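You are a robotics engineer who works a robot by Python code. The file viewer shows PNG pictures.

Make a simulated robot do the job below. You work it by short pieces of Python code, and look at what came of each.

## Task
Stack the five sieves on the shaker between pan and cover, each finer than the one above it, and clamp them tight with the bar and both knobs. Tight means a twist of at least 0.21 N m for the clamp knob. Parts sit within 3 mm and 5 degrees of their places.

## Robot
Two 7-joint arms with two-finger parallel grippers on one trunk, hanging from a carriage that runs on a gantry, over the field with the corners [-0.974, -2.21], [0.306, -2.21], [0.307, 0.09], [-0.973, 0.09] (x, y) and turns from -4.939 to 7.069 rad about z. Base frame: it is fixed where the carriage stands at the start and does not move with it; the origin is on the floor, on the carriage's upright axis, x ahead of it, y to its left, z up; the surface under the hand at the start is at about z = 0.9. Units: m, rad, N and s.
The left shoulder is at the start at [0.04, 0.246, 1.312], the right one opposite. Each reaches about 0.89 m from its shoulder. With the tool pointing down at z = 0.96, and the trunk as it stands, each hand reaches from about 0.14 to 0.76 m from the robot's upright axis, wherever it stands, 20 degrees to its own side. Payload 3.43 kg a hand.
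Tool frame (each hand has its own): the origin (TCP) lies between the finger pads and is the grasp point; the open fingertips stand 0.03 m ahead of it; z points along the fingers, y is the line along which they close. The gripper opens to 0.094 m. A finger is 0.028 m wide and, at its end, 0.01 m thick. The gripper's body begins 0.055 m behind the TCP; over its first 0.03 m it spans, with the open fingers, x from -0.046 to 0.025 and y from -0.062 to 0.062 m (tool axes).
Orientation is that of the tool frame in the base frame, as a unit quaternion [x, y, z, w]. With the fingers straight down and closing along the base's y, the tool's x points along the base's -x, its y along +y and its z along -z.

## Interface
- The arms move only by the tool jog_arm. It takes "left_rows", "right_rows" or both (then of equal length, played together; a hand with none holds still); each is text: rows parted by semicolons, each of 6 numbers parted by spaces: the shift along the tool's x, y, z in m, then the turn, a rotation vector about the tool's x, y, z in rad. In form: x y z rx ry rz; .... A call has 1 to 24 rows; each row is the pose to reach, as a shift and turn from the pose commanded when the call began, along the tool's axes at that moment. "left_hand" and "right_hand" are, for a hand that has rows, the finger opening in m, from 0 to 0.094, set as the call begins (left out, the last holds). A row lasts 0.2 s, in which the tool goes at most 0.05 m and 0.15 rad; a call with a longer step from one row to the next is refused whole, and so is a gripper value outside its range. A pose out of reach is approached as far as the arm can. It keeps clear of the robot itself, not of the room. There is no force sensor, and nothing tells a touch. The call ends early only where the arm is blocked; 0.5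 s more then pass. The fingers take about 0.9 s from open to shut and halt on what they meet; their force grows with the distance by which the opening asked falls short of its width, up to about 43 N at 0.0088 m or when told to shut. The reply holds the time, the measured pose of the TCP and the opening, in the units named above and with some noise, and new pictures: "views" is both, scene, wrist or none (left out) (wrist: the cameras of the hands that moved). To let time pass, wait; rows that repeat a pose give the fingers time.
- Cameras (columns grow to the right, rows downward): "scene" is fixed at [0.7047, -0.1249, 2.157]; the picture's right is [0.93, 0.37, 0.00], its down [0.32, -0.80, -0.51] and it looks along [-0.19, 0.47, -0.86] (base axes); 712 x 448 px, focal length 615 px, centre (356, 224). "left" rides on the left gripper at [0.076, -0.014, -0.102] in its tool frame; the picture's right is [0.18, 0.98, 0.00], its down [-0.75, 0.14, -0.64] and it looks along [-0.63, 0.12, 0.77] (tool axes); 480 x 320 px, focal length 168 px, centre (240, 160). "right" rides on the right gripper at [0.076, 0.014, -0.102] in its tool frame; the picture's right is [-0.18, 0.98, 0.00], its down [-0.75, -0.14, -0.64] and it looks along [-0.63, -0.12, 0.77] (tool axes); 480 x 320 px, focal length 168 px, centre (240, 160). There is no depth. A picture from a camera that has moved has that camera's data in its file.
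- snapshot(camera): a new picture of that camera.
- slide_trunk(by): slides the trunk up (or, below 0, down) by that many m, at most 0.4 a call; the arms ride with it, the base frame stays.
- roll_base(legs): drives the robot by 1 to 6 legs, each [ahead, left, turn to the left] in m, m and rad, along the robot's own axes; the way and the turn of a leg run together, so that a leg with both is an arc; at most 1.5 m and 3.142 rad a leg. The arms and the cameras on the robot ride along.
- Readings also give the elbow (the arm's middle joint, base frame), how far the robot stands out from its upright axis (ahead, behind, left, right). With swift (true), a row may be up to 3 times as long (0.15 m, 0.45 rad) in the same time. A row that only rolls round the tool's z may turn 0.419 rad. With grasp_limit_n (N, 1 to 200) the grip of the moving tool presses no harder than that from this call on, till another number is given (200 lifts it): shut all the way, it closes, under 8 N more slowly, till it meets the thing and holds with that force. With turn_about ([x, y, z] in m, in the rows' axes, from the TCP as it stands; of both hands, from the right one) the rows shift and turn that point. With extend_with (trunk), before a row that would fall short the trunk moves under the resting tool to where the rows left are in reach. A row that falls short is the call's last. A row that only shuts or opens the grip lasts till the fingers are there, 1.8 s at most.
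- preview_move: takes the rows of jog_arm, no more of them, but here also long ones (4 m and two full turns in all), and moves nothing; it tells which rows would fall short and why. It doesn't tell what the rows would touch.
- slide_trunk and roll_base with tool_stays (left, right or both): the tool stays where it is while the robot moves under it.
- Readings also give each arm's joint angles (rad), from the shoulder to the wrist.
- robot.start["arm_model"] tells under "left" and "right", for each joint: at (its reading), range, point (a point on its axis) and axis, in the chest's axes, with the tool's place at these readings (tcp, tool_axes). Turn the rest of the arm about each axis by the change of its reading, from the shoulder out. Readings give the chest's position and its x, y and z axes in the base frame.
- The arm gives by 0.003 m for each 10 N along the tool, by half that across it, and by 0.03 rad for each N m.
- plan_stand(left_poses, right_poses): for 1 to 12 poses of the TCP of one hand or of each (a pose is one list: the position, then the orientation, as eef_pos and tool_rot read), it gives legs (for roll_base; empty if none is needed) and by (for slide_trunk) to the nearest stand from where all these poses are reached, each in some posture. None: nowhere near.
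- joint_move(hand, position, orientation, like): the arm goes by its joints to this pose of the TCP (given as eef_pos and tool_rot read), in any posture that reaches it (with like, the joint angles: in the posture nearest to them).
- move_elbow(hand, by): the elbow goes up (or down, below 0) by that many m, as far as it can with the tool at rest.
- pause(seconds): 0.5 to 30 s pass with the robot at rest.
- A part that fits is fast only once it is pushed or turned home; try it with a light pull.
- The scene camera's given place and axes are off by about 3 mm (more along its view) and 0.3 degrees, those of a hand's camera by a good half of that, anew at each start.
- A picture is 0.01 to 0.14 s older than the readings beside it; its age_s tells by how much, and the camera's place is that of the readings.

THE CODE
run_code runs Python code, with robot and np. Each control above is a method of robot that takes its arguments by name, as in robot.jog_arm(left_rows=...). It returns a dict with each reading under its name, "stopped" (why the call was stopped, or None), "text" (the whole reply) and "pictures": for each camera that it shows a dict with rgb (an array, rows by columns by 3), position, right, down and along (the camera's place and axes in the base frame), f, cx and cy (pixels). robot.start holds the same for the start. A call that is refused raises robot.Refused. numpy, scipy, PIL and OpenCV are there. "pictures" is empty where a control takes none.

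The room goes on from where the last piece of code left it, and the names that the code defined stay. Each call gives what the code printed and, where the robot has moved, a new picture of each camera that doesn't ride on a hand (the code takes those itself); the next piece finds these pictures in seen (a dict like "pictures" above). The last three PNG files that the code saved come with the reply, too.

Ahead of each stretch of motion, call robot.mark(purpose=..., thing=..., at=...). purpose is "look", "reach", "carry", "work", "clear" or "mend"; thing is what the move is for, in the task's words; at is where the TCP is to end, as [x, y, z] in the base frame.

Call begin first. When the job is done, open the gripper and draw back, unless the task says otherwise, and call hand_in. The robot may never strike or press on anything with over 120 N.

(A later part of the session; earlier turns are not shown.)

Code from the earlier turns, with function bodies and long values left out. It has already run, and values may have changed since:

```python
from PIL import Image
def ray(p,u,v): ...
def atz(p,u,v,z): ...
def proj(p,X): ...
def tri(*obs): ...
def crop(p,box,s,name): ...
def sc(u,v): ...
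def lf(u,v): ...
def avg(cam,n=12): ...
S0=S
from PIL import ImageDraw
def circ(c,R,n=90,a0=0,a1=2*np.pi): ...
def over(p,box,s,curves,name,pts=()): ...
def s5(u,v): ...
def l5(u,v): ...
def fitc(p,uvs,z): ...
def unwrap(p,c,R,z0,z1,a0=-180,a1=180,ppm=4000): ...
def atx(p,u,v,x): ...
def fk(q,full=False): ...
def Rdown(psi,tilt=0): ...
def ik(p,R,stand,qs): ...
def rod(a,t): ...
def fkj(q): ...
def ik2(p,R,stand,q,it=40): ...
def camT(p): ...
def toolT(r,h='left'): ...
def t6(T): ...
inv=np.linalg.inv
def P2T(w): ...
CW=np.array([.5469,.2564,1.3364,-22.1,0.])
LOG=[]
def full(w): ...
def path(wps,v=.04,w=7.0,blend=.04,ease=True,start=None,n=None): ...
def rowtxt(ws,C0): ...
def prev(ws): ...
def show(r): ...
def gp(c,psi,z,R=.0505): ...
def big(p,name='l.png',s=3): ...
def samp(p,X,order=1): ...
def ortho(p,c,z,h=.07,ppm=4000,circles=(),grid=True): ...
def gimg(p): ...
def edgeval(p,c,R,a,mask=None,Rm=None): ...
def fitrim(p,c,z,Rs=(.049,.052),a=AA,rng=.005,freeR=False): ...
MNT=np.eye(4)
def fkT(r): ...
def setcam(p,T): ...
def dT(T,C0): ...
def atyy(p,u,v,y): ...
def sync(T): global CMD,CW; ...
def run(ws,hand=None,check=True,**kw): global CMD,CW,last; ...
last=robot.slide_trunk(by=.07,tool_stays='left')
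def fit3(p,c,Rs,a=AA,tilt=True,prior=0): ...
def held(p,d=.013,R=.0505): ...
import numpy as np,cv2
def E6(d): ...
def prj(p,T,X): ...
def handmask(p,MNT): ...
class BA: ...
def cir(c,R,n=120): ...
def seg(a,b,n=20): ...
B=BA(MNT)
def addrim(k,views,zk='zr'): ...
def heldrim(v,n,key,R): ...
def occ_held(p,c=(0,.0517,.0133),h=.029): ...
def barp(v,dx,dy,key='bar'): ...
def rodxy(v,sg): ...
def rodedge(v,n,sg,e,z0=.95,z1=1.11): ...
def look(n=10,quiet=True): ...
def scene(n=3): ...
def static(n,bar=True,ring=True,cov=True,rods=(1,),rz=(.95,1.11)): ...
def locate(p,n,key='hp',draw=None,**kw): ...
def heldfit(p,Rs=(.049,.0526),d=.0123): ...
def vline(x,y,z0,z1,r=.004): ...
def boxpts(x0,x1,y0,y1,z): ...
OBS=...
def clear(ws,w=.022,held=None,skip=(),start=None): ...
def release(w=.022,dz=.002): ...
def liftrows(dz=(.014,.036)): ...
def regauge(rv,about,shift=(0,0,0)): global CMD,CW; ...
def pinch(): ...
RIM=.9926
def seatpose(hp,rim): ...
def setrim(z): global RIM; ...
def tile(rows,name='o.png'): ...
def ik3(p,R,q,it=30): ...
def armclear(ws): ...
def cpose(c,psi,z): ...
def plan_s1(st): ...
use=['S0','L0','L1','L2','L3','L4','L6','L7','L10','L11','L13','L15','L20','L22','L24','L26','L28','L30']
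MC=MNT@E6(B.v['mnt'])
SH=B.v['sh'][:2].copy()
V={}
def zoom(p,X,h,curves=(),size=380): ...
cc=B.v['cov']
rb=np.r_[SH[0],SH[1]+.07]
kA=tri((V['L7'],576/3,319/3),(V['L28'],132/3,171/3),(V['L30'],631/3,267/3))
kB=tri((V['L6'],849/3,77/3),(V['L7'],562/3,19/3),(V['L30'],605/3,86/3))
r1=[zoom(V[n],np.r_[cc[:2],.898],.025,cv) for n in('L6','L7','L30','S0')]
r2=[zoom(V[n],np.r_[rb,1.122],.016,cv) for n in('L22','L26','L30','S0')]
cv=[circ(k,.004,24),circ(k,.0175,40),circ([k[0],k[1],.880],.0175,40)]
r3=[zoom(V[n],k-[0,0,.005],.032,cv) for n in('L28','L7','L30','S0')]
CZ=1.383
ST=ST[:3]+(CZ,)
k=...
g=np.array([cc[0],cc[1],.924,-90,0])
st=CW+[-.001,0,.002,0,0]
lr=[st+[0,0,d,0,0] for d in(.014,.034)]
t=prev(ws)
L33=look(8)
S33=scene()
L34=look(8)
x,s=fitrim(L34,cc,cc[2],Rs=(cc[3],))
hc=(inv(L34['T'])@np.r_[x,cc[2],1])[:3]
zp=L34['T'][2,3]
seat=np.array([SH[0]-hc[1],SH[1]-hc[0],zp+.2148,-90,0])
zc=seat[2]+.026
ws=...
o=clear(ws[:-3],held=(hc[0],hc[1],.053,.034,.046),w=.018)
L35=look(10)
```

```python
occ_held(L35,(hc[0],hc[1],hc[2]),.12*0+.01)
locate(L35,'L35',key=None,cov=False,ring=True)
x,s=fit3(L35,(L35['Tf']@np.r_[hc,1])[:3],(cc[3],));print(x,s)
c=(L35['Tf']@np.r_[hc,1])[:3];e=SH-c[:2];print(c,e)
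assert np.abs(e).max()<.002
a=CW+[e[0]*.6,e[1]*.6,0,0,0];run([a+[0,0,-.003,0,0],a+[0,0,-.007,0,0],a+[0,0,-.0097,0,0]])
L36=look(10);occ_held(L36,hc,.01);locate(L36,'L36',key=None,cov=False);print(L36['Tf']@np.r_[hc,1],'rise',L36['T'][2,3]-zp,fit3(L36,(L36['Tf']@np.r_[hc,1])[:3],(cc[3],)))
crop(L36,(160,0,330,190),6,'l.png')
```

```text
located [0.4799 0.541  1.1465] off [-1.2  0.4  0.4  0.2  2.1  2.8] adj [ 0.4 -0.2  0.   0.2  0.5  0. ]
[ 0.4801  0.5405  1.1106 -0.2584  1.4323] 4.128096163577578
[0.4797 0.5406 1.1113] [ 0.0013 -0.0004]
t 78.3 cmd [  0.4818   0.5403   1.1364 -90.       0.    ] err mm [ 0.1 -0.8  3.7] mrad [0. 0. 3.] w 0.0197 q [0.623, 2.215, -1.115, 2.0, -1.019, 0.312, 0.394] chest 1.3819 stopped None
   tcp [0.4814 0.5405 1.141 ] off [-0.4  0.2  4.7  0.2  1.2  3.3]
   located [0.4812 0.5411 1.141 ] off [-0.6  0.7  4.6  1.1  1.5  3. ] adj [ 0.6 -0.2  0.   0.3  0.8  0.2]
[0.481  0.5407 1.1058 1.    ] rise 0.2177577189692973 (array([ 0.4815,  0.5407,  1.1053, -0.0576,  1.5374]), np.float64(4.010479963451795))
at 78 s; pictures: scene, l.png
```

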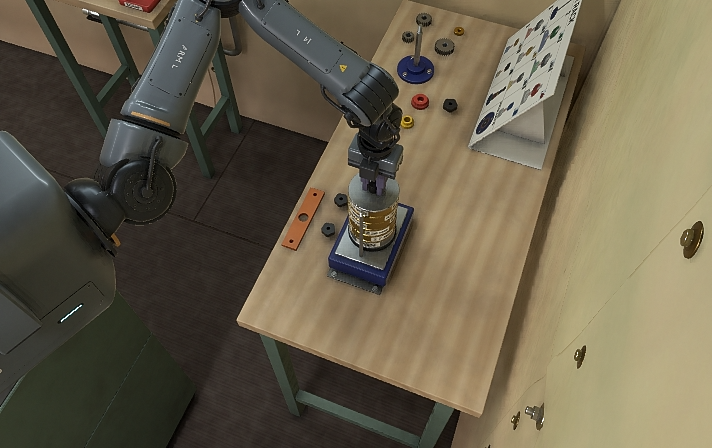

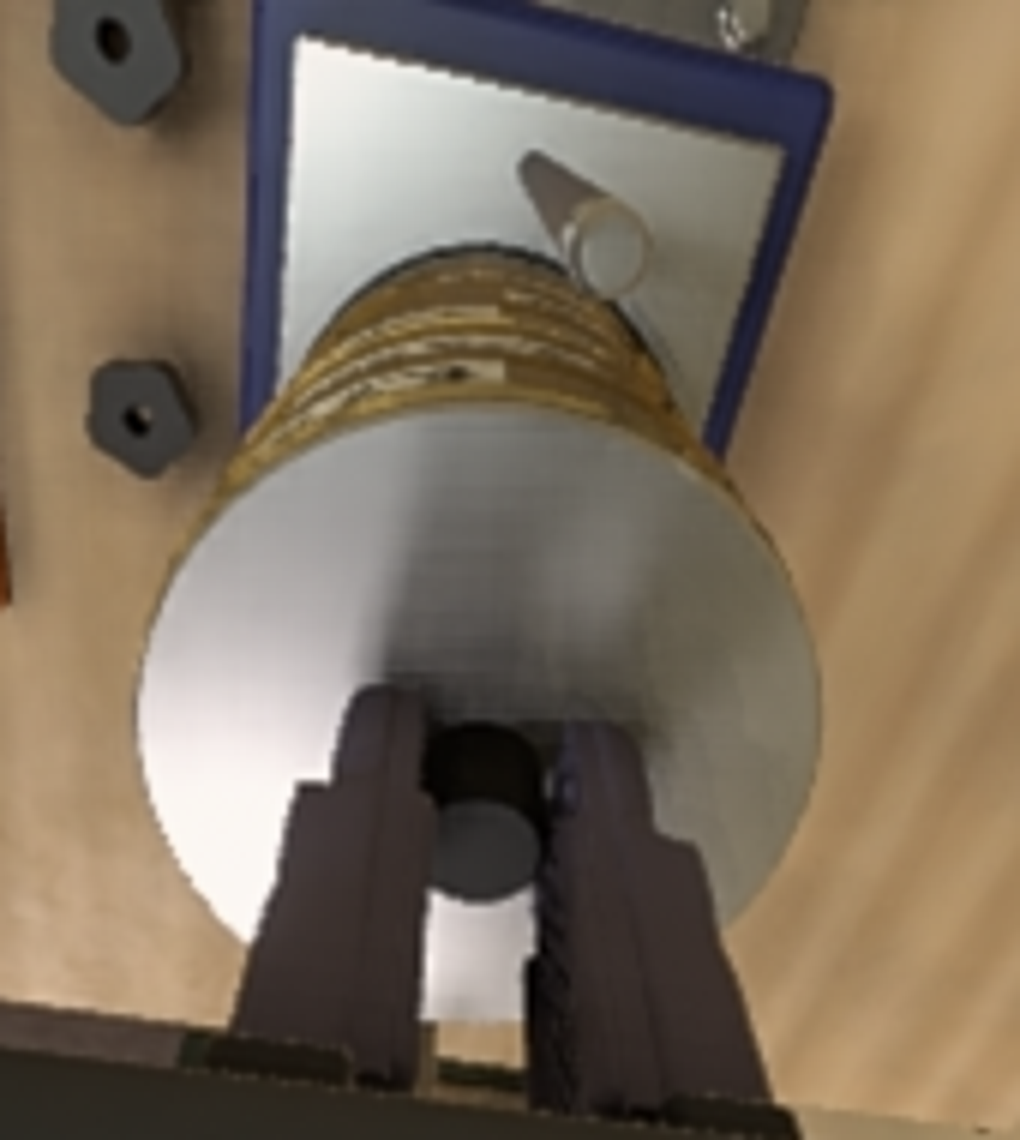

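```python
S36=scene(4)
r1=[]
for n in('L6','L7','L13'):
    u=unwrap(V[n],cc,.0522,.870,.897,130,200,7500);im=Image.fromarray((255*(u/255)**.8).astype(np.uint8));d=ImageDraw.Draw(im)
    for z in(.888,.884,.880): d.line([0,(.897-z)*7500,25,(.897-z)*7500],fill='red')
    r1.append(np.array(im))
b=B.v['bar'];Y,Z=np.meshgrid(np.linspace(.44,.56,960),np.linspace(.895,.870,200))
r2=[np.clip(255*(samp(V[n],np.stack([b[0]+.0189-b[3]*(Y-b[1]),Y,Z],-1),3).clip(0,255)/255)**.7,0,255).astype(np.uint8) for n in('L28','L7')]
for im in r2:
    for z in(.8867,.880,.8787): im[int((.895-z)*8000),::12]=[0,255,0]
u=unwrap(S36,SH,.0526,1.03,1.125,-140,-10,6000);u33=unwrap(S33,SH,.0526,1.03,1.125,-140,-10,6000)
tile([r1,r2[0],r2[1],[u,u33]])
print(fit3(L34,(L34['T']@np.r_[hc,1])[:3],(cc[3],)),fit3(L33,cc[:3],(cc[3],)))
```

```text
(array([ 0.6548,  0.5249,  0.8872, -0.4575,  1.8912]), np.float64(4.693463301583118)) (array([ 0.6558,  0.5253,  0.8879, -0.9712,  1.5845]), np.float64(4.547478552793266))
at 78 s; pictures: o.png
```

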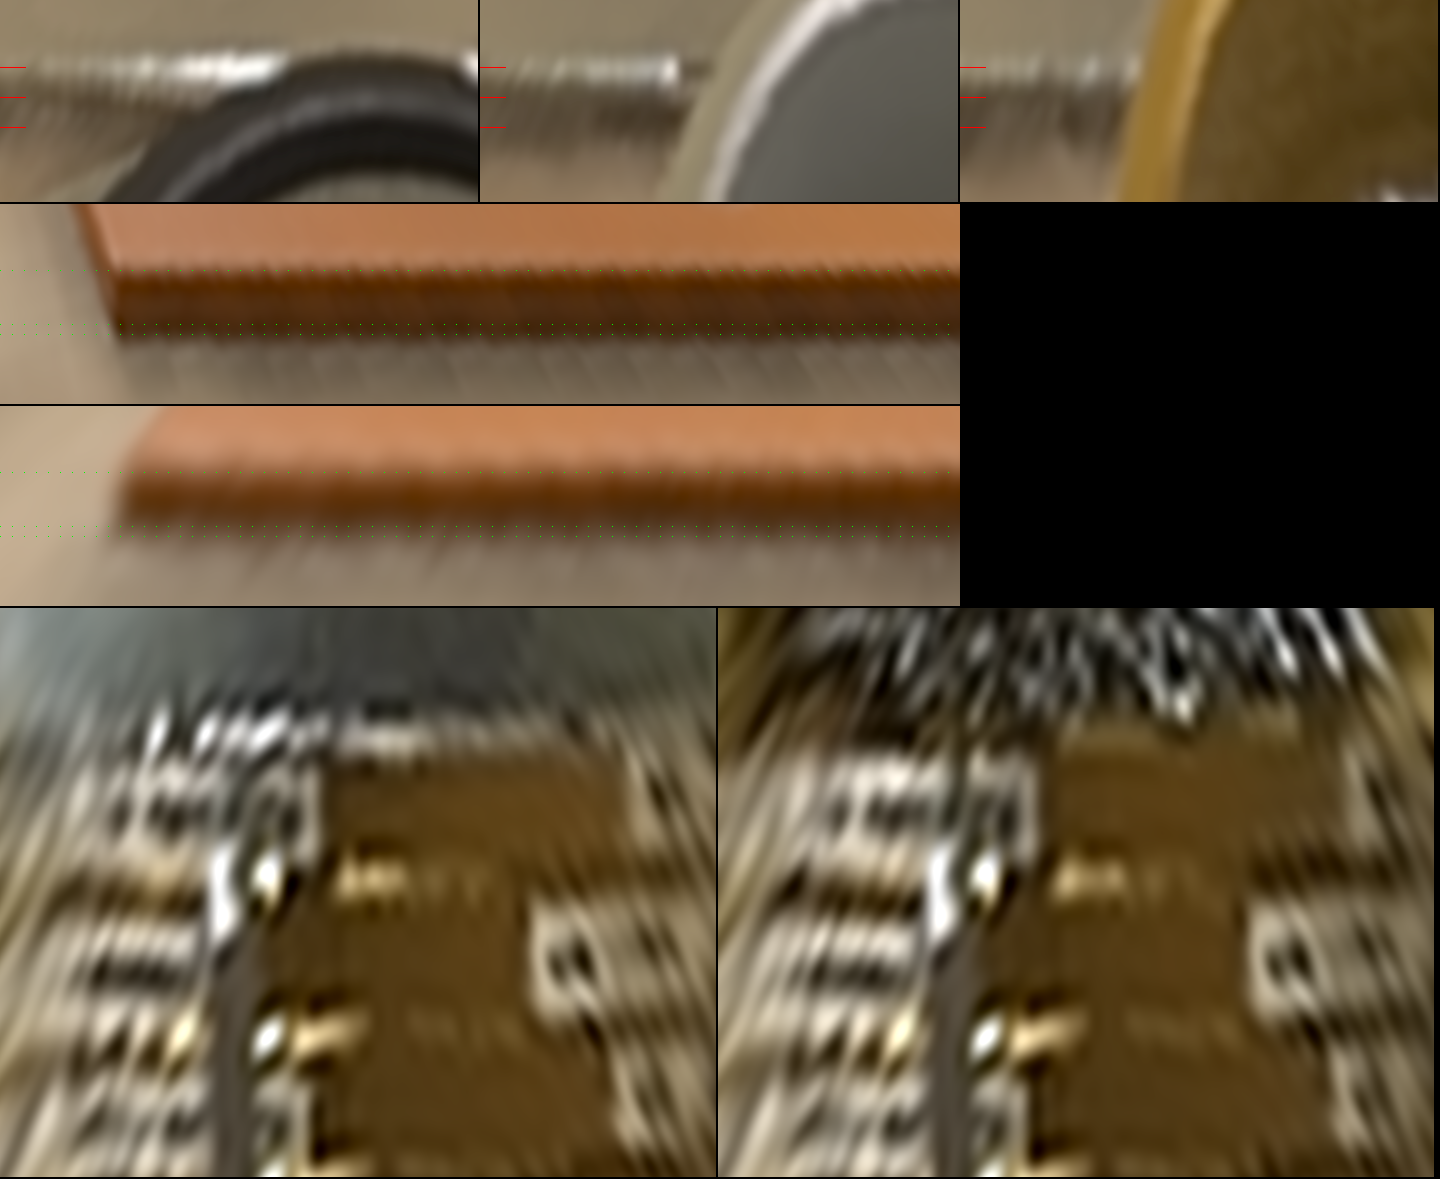

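```python
def polar(p,c,Rr,a):
    X=np.array(c)+Rr[:,None,None]*np.stack([np.cos(a),np.sin(a),0*a],-1)[None]
    q=dict(p);setcam(q,MC);return np.clip(samp(q,X,3),0,255).astype(np.uint8)
a=np.radians(np.arange(-180,180,.25));Rr=np.linspace(.058,.046,120)
rows=[]
for p in(L34,L35,L36):
    im=polar(p,hc,Rr,a);im[63,::10]=[255,0,0];rows.append(im)
tile(rows)
print([l[1]['left_joint angles'] for l in LOG[-2:]],[l[1]['chest position'] for l in LOG[-3:]])
L36b=look(4,False)
```

```text
[[0.625, 2.227, -1.107, 2.004, -1.028, 0.325, 0.391], [0.623, 2.215, -1.115, 2.0, -1.019, 0.312, 0.394]] [[0.0714, 0.0265, 1.3844], [0.0697, 0.0254, 1.3817], [0.0699, 0.0258, 1.3819]]
   src [ 0.1 -0.8  3.7  0.   0.   2.8]
   src [-0.6  0.8  5.5  1.3  0.6  4. ]
   src [-0.6  0.5  4.7 -0.5  3.1  3. ]
   tcp [0.4814 0.5405 1.141 ] off [-0.4  0.2  4.7  0.2  1.2  3.3]
at 78 s; pictures: o.png
```

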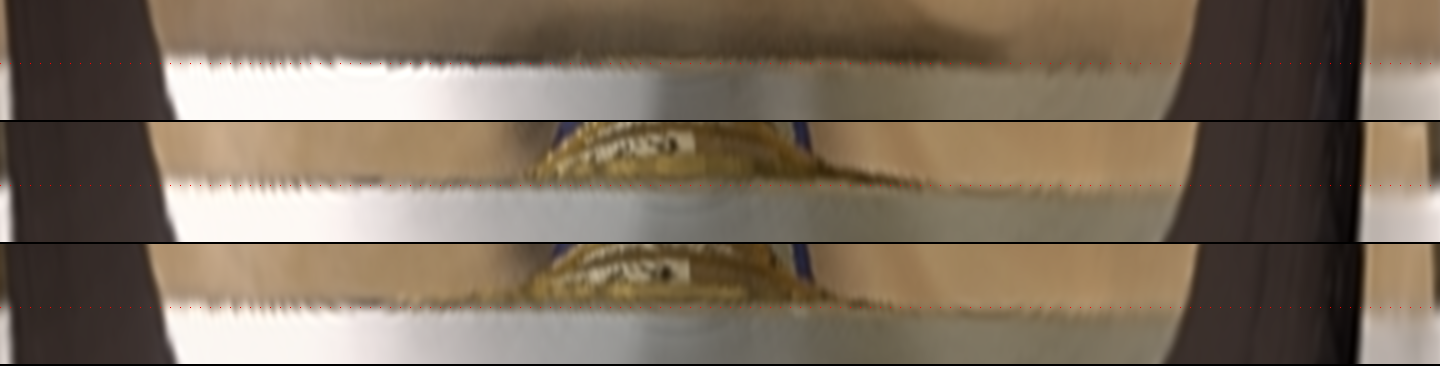

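```python
robot.mark(purpose='work',thing='cover',at=[.481,.540,1.139])
run([CW+[-.0003,0,-.003,0,0],CW+[-.0005,0,-.0055,0,0]],check=False)
L37=look(10,False);occ_held(L37,hc,.01);locate(L37,'L37',key=None,cov=False);print(L37['Tf']@np.r_[hc,1],'rise',L37['T'][2,3]-zp,fit3(L37,(L37['Tf']@np.r_[hc,1])[:3],(cc[3],)))
tile([[zoom(V['L6'],np.r_[cc[:2],.886],.075,size=700),zoom(V['L13'],np.r_[cc[:2],.886],.07,size=700)],polar(L37,hc,Rr,a),polar(L36,hc,Rr,a)])
```

```text
t 78.9 cmd [  0.4813   0.5403   1.1309 -90.       0.    ] err mm [ 0.8 -0.6  9. ] mrad [-1.  1.  3.] w 0.0197 q [0.623, 2.213, -1.117, 2.0, -1.018, 0.314, 0.393] chest 1.3812 stopped None
   src [ 0.8 -0.6  9.  -1.4  1.4  2.8]
   src [-0.5 -0.1  9.9 -2.5  2.8  2.5]
   src [ 0.  -0.1  9.4 -1.7  2.2  1.5]
   tcp [0.4814 0.5401 1.1403] off [ 0.1 -0.3  9.4 -1.9  2.2  2.3]
   located [0.4813 0.5411 1.1403] off [-0.1  0.8  9.4 -0.7  2.5  2.1] adj [ 1.1 -0.2  0.   0.3  1.2  0.2]
[0.481  0.5406 1.1051 1.    ] rise 0.21704906357039178 (array([ 0.4814,  0.5407,  1.1046, -0.1366,  1.5325]), np.float64(4.034369431812708))
at 79 s; pictures: scene, o.png
```

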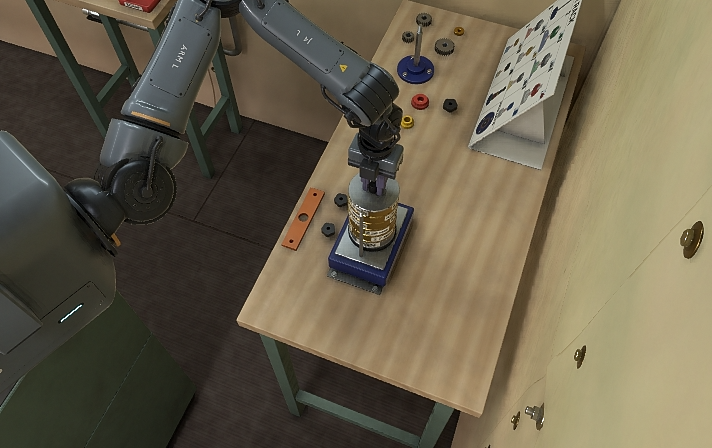

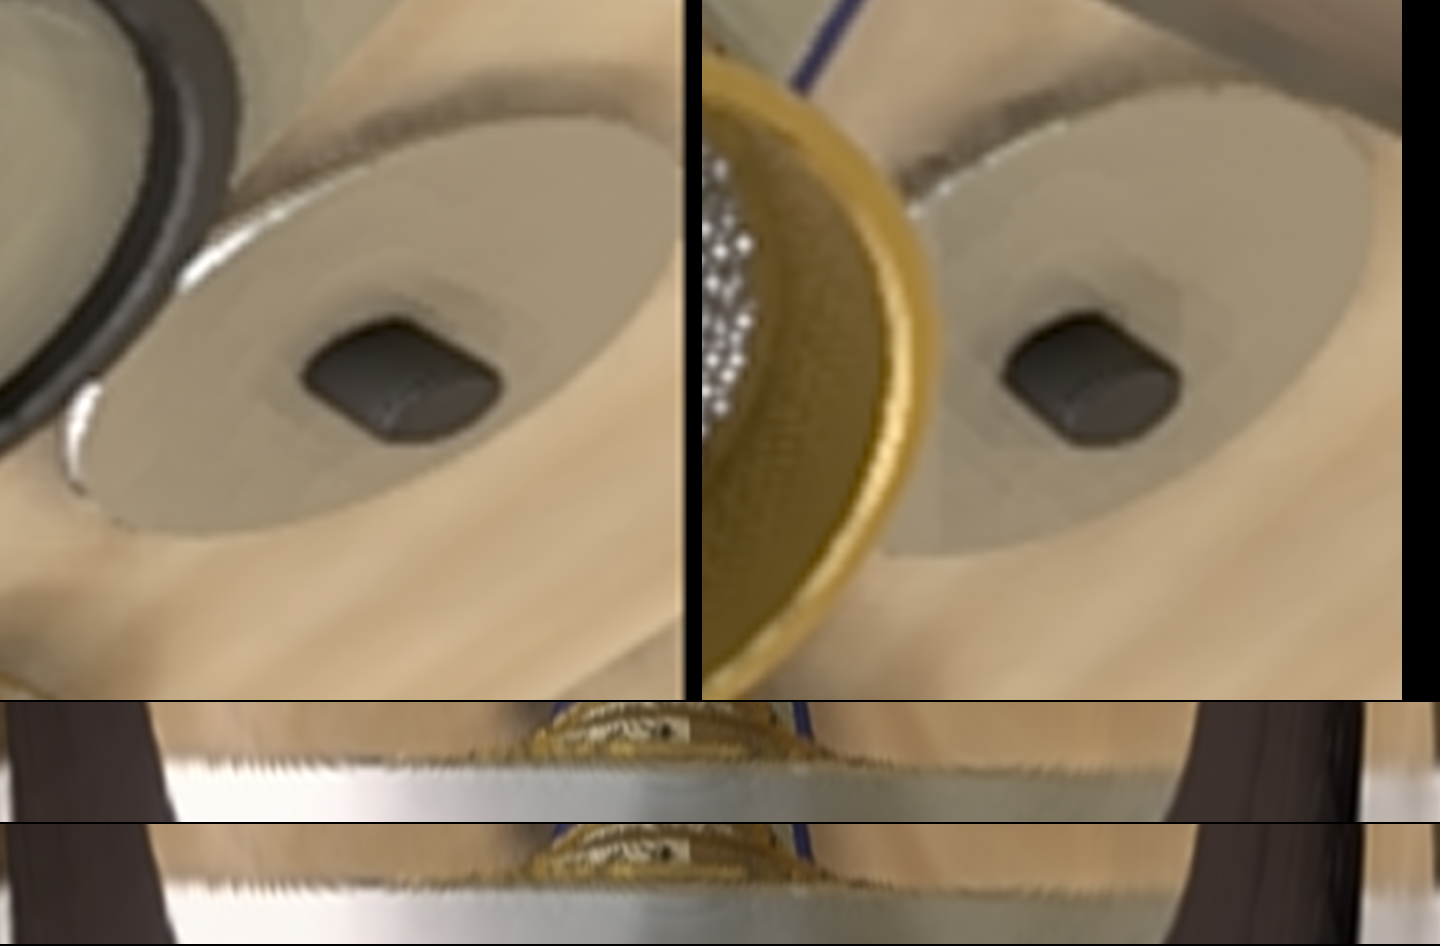

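```python
OBS['stack']=np.vstack([cir([*SH,zz],.054,60)[0] for zz in np.arange(1.105,.95,-.012)]+[cir([*SH,1.105],r,40)[0] for r in(.02,.035)])
OBS['grip']=vline(*SH,1.105,1.126,.010)
OBS['kA']=vline(*kA[0][:2],.883,.898,.017);OBS['kB']=vline(*kB[0][:2],.883,.898,.017)
b=B.v['bar'];g=np.array([b[0],b[1],.9115,-89.9,0])
st=CW+[0,0,.0095,0,0];lr=[st+[0,0,d,0,0] for d in(.012,.029)]
ws=lr+list(path([[.45,.54,1.176,-90],[.372,.542,1.165,-90],[.325,.542,1.03,-90],g+[0,0,.04,0,0],g],v=.04,blend=[.01,.04,.04,.02],start=lr[-1]))
o=clear(ws[2:],w=.052,start=ws[1]);t=prev(ws);print(t);print(np.array(ws))
assert min(v[0] for k,v in o.items() if k not in('kA','grip'))>.01 and 'every row' in t
robot.mark(purpose='clear',thing='cover',at=[.481,.54,1.175])
run([st,st],hand=.04,check=False)
if last['left_gripper_width']<.035: run([st])
robot.mark(purpose='reach',thing='bar',at=[float(x) for x in g[:3]])
run(ws,hand=.052)
L38=look(10);big(L38)
S38=scene();crop(S38,(320,130,440,280),7,'s.png');print(fitrim(S38,SH,1.105,Rs=(.0525,)))
```

```text
clear: {'kA': (9, 'fing'), 'stack': (19, 'tip'), 'grip': (14, 'tip')}
every row is in reach
[[  0.4813   0.5403   1.1524 -90.       0.    ]
 [  0.4813   0.5403   1.1694 -90.       0.    ]
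 [  0.4639   0.5402   1.1731 -90.       0.    ]
 [  0.4287   0.5405   1.173  -90.       0.    ]
 [  0.3907   0.5415   1.1646 -90.       0.    ]
 [  0.3634   0.542    1.1376 -90.       0.    ]
 [  0.3497   0.542    1.101  -90.       0.    ]
 [  0.3369   0.542    1.064  -89.9998   0.    ]
 [  0.3251   0.5417   1.0267 -89.9856   0.    ]
 [  0.3151   0.5409   0.9889 -89.9476   0.    ]
 [  0.3072   0.54     0.9506 -89.9058   0.    ]
 [  0.3061   0.5398   0.9245 -89.9      0.    ]
 [  0.3061   0.5398   0.9115 -89.9      0.    ]]
t 79.8 cmd [  0.4813   0.5403   1.1404 -90.       0.    ] err mm [0.4 1.7 0. ] mrad [-4.  1. -0.] w 0.0398 q [0.621, 2.213, -1.119, 1.995, -1.016, 0.316, 0.387] chest 1.3811 stopped None
t 82.9 cmd [  0.3061   0.5398   0.9115 -89.9      0.    ] err mm [-1.1  0.3  1.1] mrad [-4.  1. -2.] w 0.052 q [1.009, 2.07, -2.218, 2.012, -0.41, -0.145, 0.133] chest 1.3829 stopped None
   tcp [0.3056 0.5401 0.9126] off [-0.5  0.3  1.1 -2.6  2.  -0.3]
(array([0.4824, 0.5396]), np.float64(4.843604226074251))
at 83 s; pictures: scene, l.png, s.png
```

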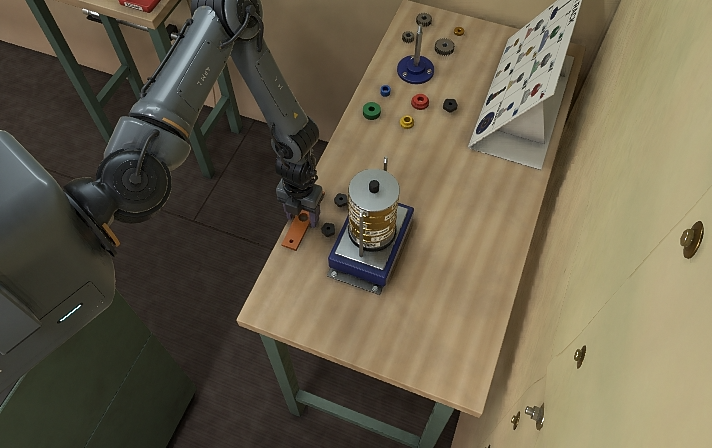

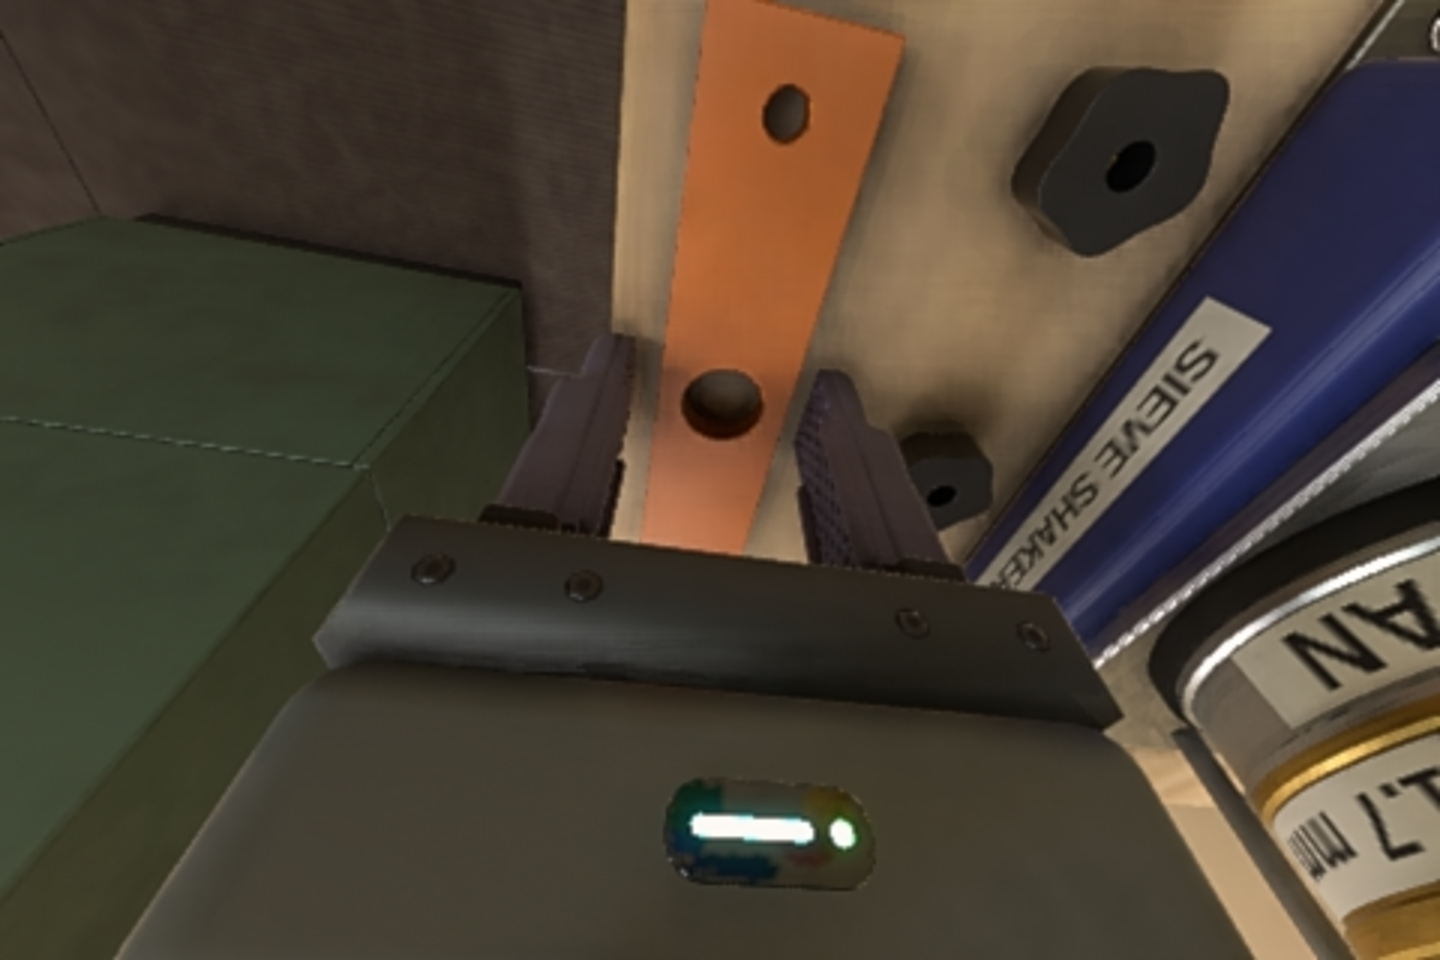

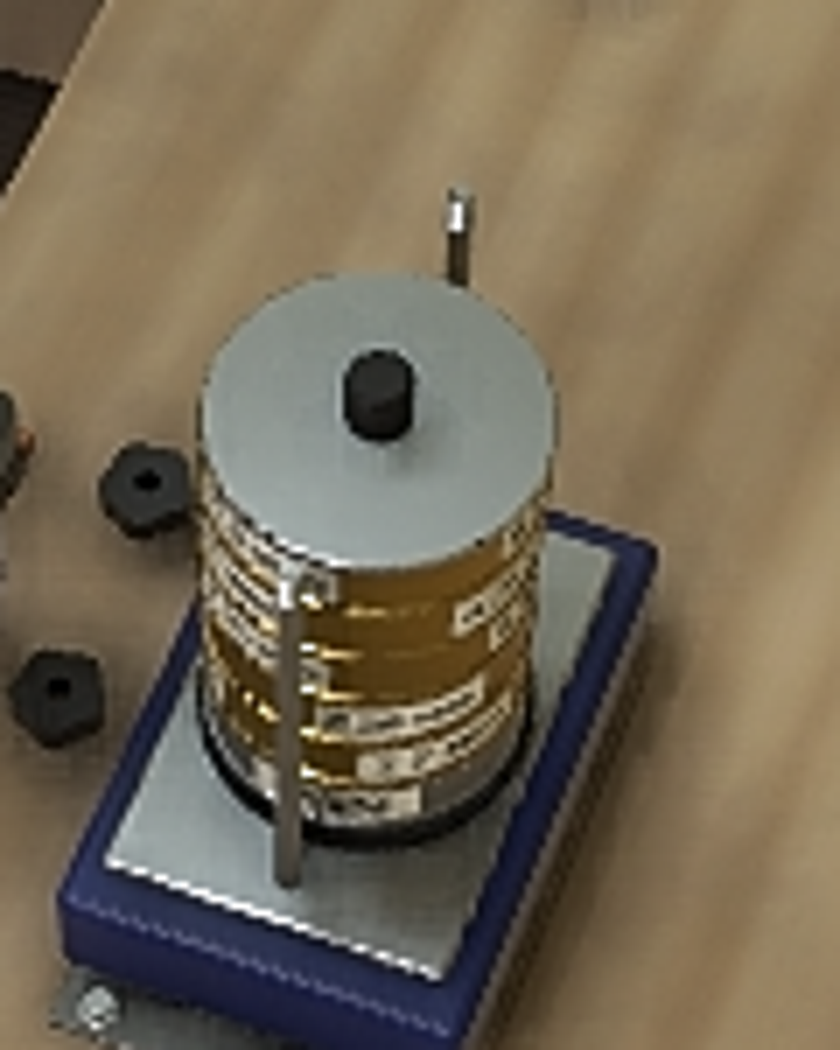

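```python
run([CW+[.0003,0,-.002,0,0]],check=False)
run([CW],hand=.028)
if last['left_gripper_width']>.04: run([CW])
L39=look(12,False)
# bar pose in the tool frame
B.par('hb',[0,0,.025,0,0,0],[.003,.003,.003,.02,.02,.02])
def hbT(v,key='hb'): return E6(v[key])
def hbp(v,n,X,N,key='hb'):
    T=B.tool(n,v)@hbT(v,key);return X@T[:3,:3].T+T[:3,3],N@T[:3,:3].T
B.par('barL',.0865,.002)
def addheldbar(n,key='hb',hole=True):
    D=lambda v:v['barD']
    if hole: B.add([n],lambda v,n:hbp(v,n,*cir([D(v)[0],0,0],D(v)[1],36),key),key)
    B.add([n],lambda v,n:hbp(v,n,*cir([0,0,0],D(v)[2],48),key),key)
    for s in(-1,1): B.add([n],lambda v,n,s=s:hbp(v,n,*seg([-.06,s*D(v)[3],0],[.082,s*D(v)[3],0],50),key),key)
    B.add([n],lambda v,n:hbp(v,n,*seg([v['barL'][0],-.016,0],[v['barL'][0],.016,0],12),key),key)
B.view('L38',L38);static('L38',ring=False,cov=False,rods=())
B.view('L39',L39);addheldbar('L39')
B.v['hb'][2]=B.v0['hb'][2]=L39['T'][2,3]-.8865
for rg in(2,1.2,1.): B.match(rg,['L38','L39']);B.solve(['hb','barL','vL38'],['L39','L38'])
print(B.v['hb'],B.sd['hb'],B.v['barL'],B.v['vL38'],(B.tool('L39')@hbT(B.v))[:3,3])
B.draw('L39',(180,0,330,190),6,'l.png')
```

```text
t 83.4 cmd [  0.3064   0.5398   0.9095 -89.9      0.    ] err mm [ 1.  -1.2  0.4] mrad [-4.  1. -2.] w 0.052 q [1.011, 2.061, -2.224, 2.007, -0.405, -0.145, 0.134] chest 1.3829 stopped None
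t 84.2 cmd [  0.3064   0.5398   0.9095 -89.9      0.    ] err mm [0.  0.3 0.6] mrad [-4.  1. -2.] w 0.0377 q [1.011, 2.063, -2.225, 2.005, -0.405, -0.141, 0.133] chest 1.3829 stopped None
   src [ 0.   0.3  0.6 -4.2  1.4 -1.7]
   src [-0.7  0.5  1.2 -4.5  3.1  0.6]
   src [-1.2  0.2 -0.1 -3.3  4.3  0.5]
   tcp [0.3057 0.5401 0.9101] off [-0.6  0.3  0.6 -4.   2.9 -0.2]
[ 0.0001 -0.0007  0.0218  0.0005  0.0002 -0.0011] [0.0002 0.0002 0.0004 0.0174 0.0108 0.0033] [0.0855] [-0.0002  0.0001  0.0002 -0.     -0.     -0.0001] [0.305  0.5401 0.8882]
at 84 s; pictures: scene, l.png
```

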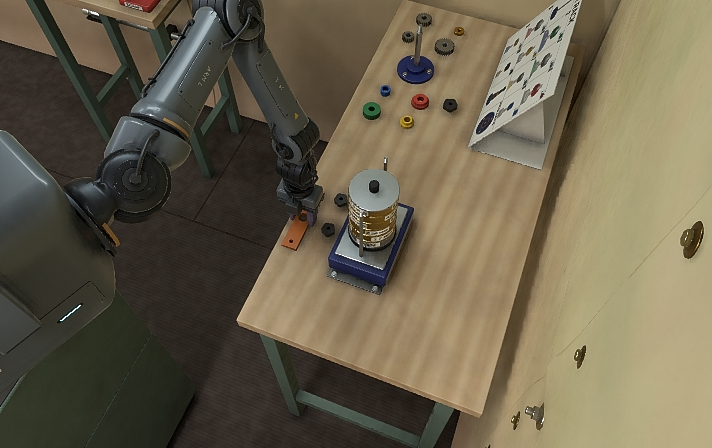

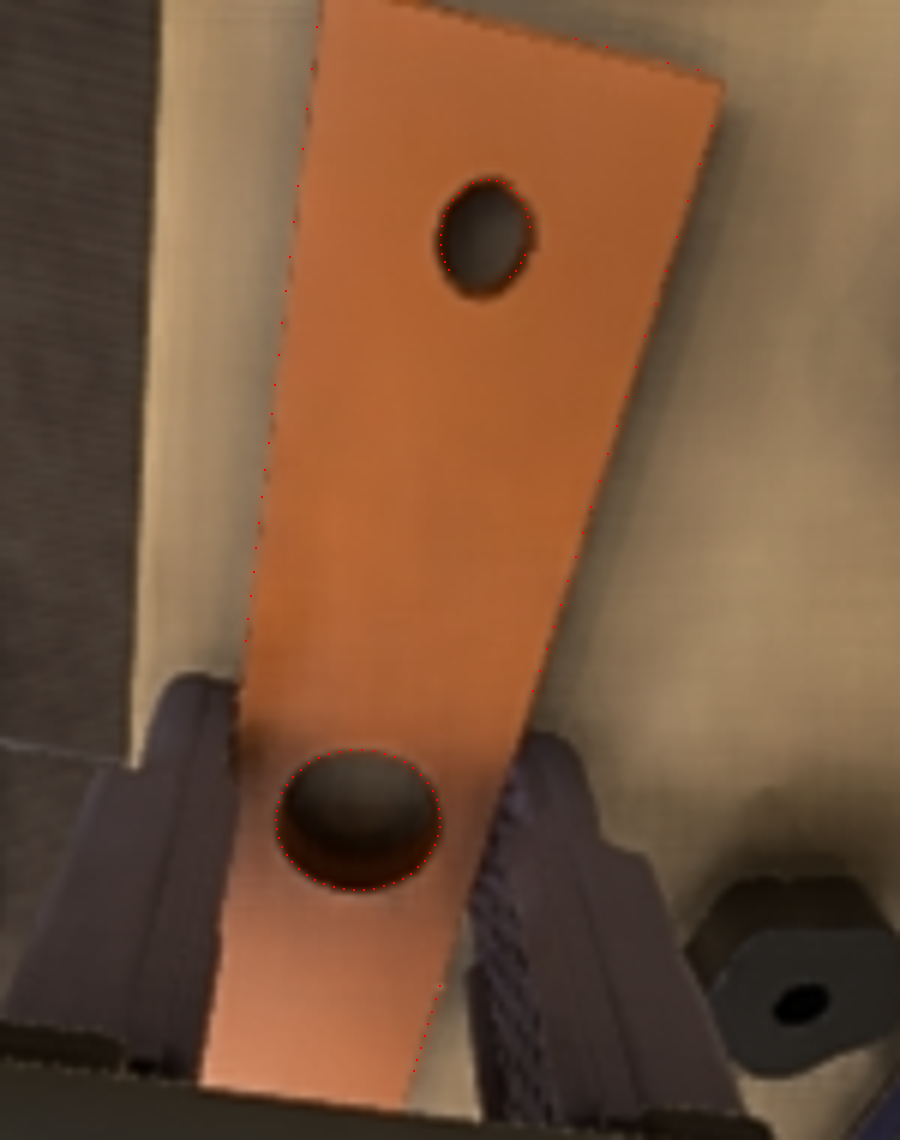

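```python
hb=B.v['hb'].copy();zp=L39['T'][2,3]
hov=np.array([SH[0]-hb[1],SH[1]-hb[0],1.1615,-90.05,0])
ws=path([CW+[.003,0,.07,0,0],[.335,.54,1.06,-90],[.378,.54,1.178,-90],hov+[0,0,.016,0,0],hov],v=.036,blend=[.04,.04,.04,.014])
print(ws);o=clear(ws,w=.038)
for w in ws[3:-1]:
    Ti=inv(P2T(w));d=min(np.linalg.norm(np.maximum(0,np.abs((X@Ti[:3,:3].T+Ti[:3,3])-[0,0,.027])-[.087,.019,.005]),axis=1).min() for X in OBS.values());assert d>.008,(w,d)
robot.mark(purpose='carry',thing='bar',at=[float(hov[0]),float(hov[1]),1.136])
run(ws)
L40=look(14,False);big(L40);crop(L40,(220,0,310,90),10,'l2.png')
S40=scene(4);crop(S40,(330,130,430,250),9,'s.png')
```

```text
[[  0.307    0.5398   0.9249 -89.9      0.    ]
 [  0.3088   0.5398   0.9556 -89.902    0.    ]
 [  0.3139   0.5399   0.989  -89.9187   0.    ]
 [  0.3228   0.5399   1.0216 -89.9523   0.    ]
 [  0.3333   0.54     1.0538 -89.984    0.    ]
 [  0.3444   0.54     1.0857 -89.9987   0.    ]
 [  0.356    0.54     1.1175 -90.       0.    ]
 [  0.3681   0.54     1.1491 -90.0003   0.    ]
 [  0.3916   0.54     1.1725 -90.0075   0.    ]
 [  0.4247   0.54     1.1778 -90.0225   0.    ]
 [  0.4585   0.54     1.1776 -90.0389   0.    ]
 [  0.4794   0.5401   1.1724 -90.0489   0.    ]
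 [  0.4816   0.5401   1.1615 -90.05     0.    ]]
   clear: {'kA': (15, 'fing'), 'stack': (25, 'tip'), 'grip': (5, 'tip')}
t 87.4 cmd [  0.4816   0.5401   1.1615 -90.05     0.    ] err mm [-0.6 -2.1 -0.7] mrad [-4.  1.  1.] w 0.0377 q [0.611, 2.253, -1.07, 2.009, -1.04, 0.36, 0.393] chest 1.3816 stopped None
   src [-0.6 -2.1 -0.7 -4.2  1.4  0.9]
   src [-1.2 -0.7  0.9 -4.2  1.9  2.9]
   src [-1.   0.3 -0.4 -3.4  4.6  2. ]
   tcp [0.4807 0.5392 1.1614] off [-0.9 -0.8 -0.1 -3.9  2.6  1.9]
at 87 s; pictures: scene, l.png, l2.png, s.png
```

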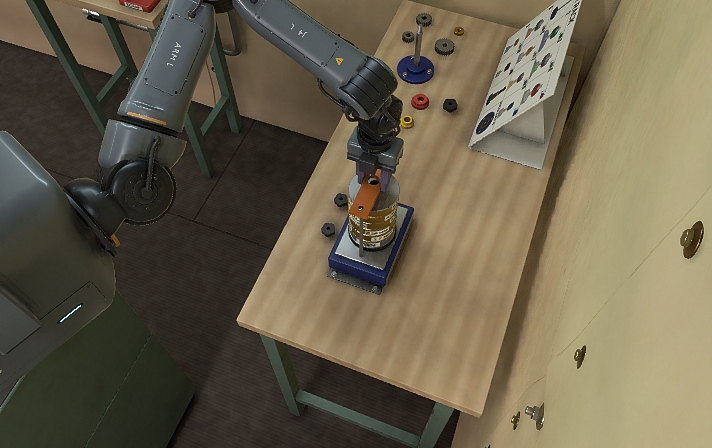

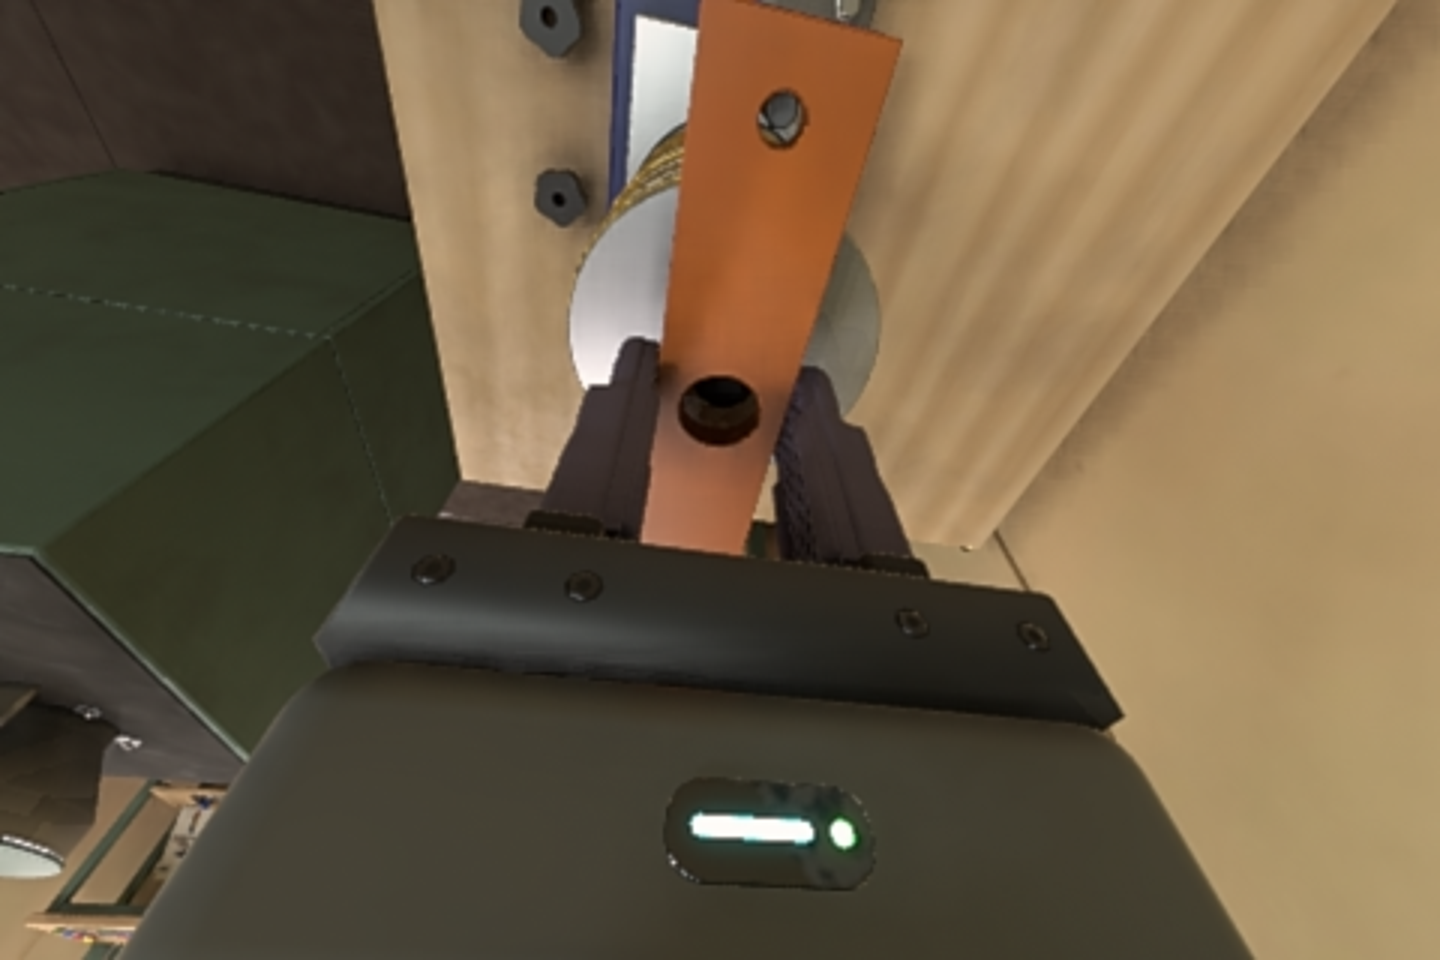

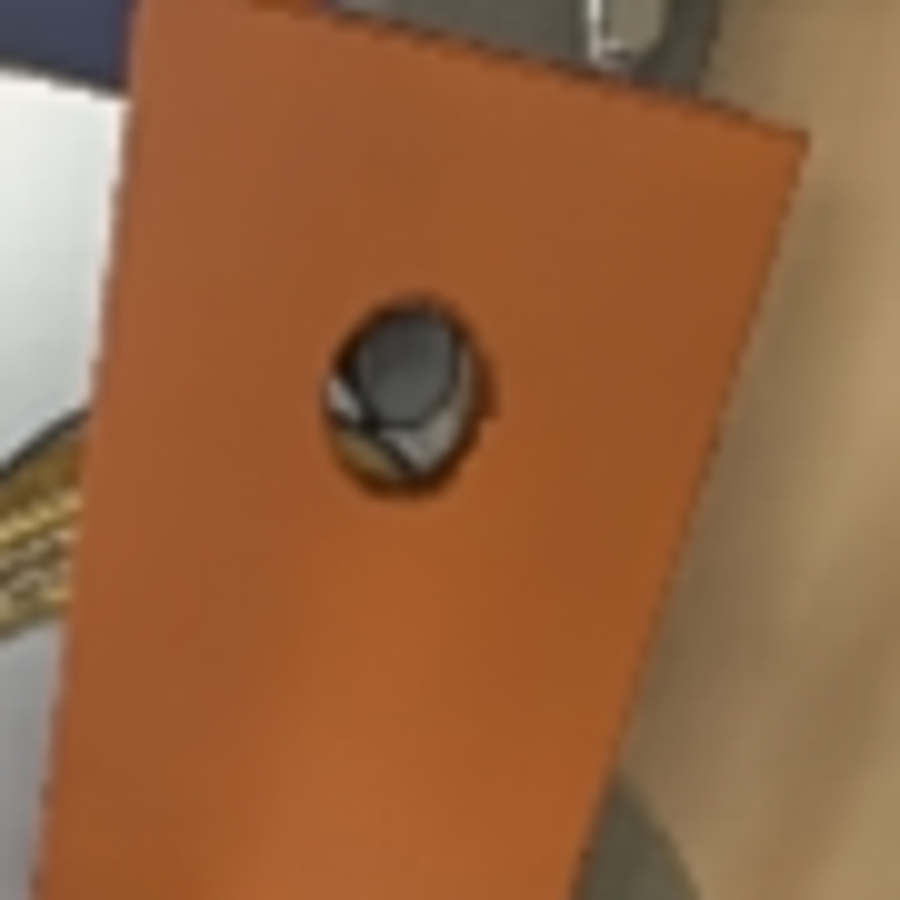

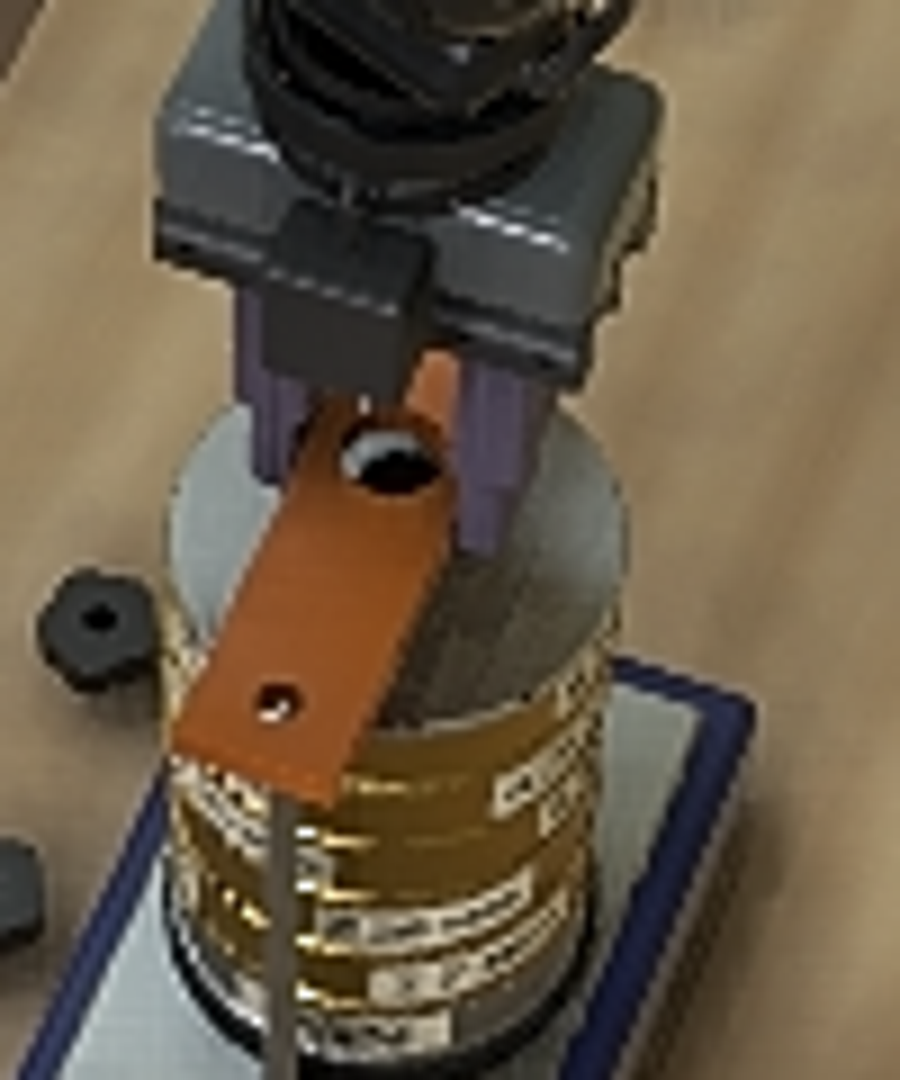

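```python
B.view('L40',L40);B.par('hb2',hb,[.001,.001,.001,.01,.01,.01]);addheldbar('L40','hb2',hole=False)
for rg in(1.2,1.): B.match(rg,['L40']);B.solve(['hb2'],['L40'])
print(B.v['hb2'],hb)
Tb=L40['T']@E6(B.v['hb2']);hB=(Tb@[.07,0,0,1])[:3];hA=(Tb@[-.07,0,0,1])[:3];print('holes',hA,hB)
rt=atz(L40,260.5,36.8,1.125);print('rod tip seen',rt,'hole seen',atz(L40,260.8,39.8,hB[2]))
x,s=fitrim(L40,SH,1.105,Rs=(cc[3],));print('cover',x)
print('knobs',atz(L40,560/3,199/3,.898),kA[0],atz(L40,549/3,17/3,.898),kB[0])
print('scene holeA',atz(S40,330+278/9,130+703/9,hA[2]),'centre',atz(S40,330+393/9,130+453/9,hA[2]))
ra=np.r_[SH[0],SH[1]-.07]
tile([[zoom(L40,hB,.010,[circ(hB,.0047,30),circ(hB-[0,0,.008],.0047,30),circ(rt,.003,30),circ([*rb,1.125],.003,30)],size=600),zoom(S40,hA-[0,0,.015],.03,[circ(hA,.0047,20),seg([*ra,1.0],[*ra,1.125],40)[0]],size=600)]])
```

```text
[-0.0002 -0.0006  0.0219  0.0006  0.0009 -0.0002] [ 0.0001 -0.0007  0.0218  0.0005  0.0002 -0.0011]
holes [0.4802 0.469  1.1397] [0.48   0.6089 1.1393]
rod tip seen [0.4808 0.6096 1.125 ] hole seen [0.4798 0.6089 1.1393]
cover [0.4817 0.5404]
knobs [0.3776 0.5274 0.898 ] [0.3765 0.5276 0.8982] [0.3733 0.6145 0.898 ] [0.3725 0.6152 0.8979]
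scene holeA [0.4801 0.4675 1.1397] centre [0.4802 0.5374 1.1397]
at 87 s; pictures: o.png
```

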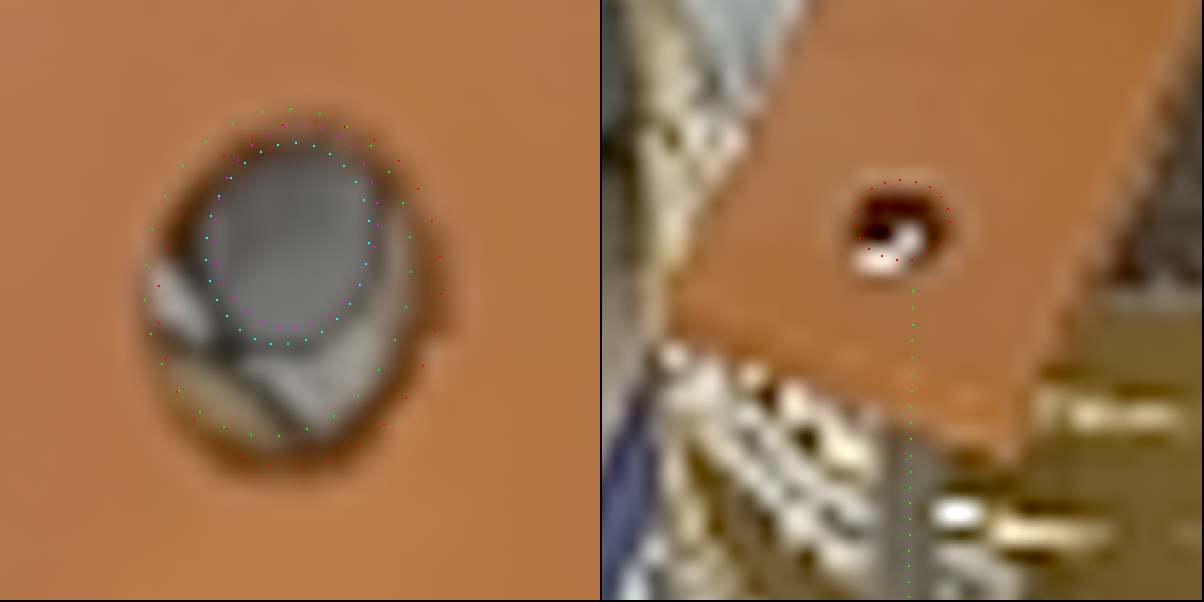

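```python
a=CW+[.0007,.0005,0,0,0];run([a+[0,0,-.002,0,0],a+[0,0,-.006,0,0],a+[0,0,-.011,0,0]])
L41=look(8,False);crop(L41,(200,0,320,160),6,'l.png');S41=scene(3);crop(S41,(330,130,430,250),8,'s.png')
```

```text
t 88.3 cmd [  0.4823   0.5406   1.1505 -90.05     0.    ] err mm [-1.3  0.5 -0.6] mrad [-4.  1.  1.] w 0.0377 q [0.609, 2.236, -1.093, 2.004, -1.023, 0.34, 0.393] chest 1.3816 stopped None
   src [-1.3  0.5 -0.6 -4.2  1.4  0.9]
   src [-2.2  0.1  1.  -2.9  4.   3.1]
   src [-2.4 -0.   1.3 -2.9  1.8  1.7]
   tcp [0.4804 0.5407 1.1511] off [-2.   0.2  0.6 -3.4  2.4  1.9]
at 88 s; pictures: scene, l.png, s.png
```

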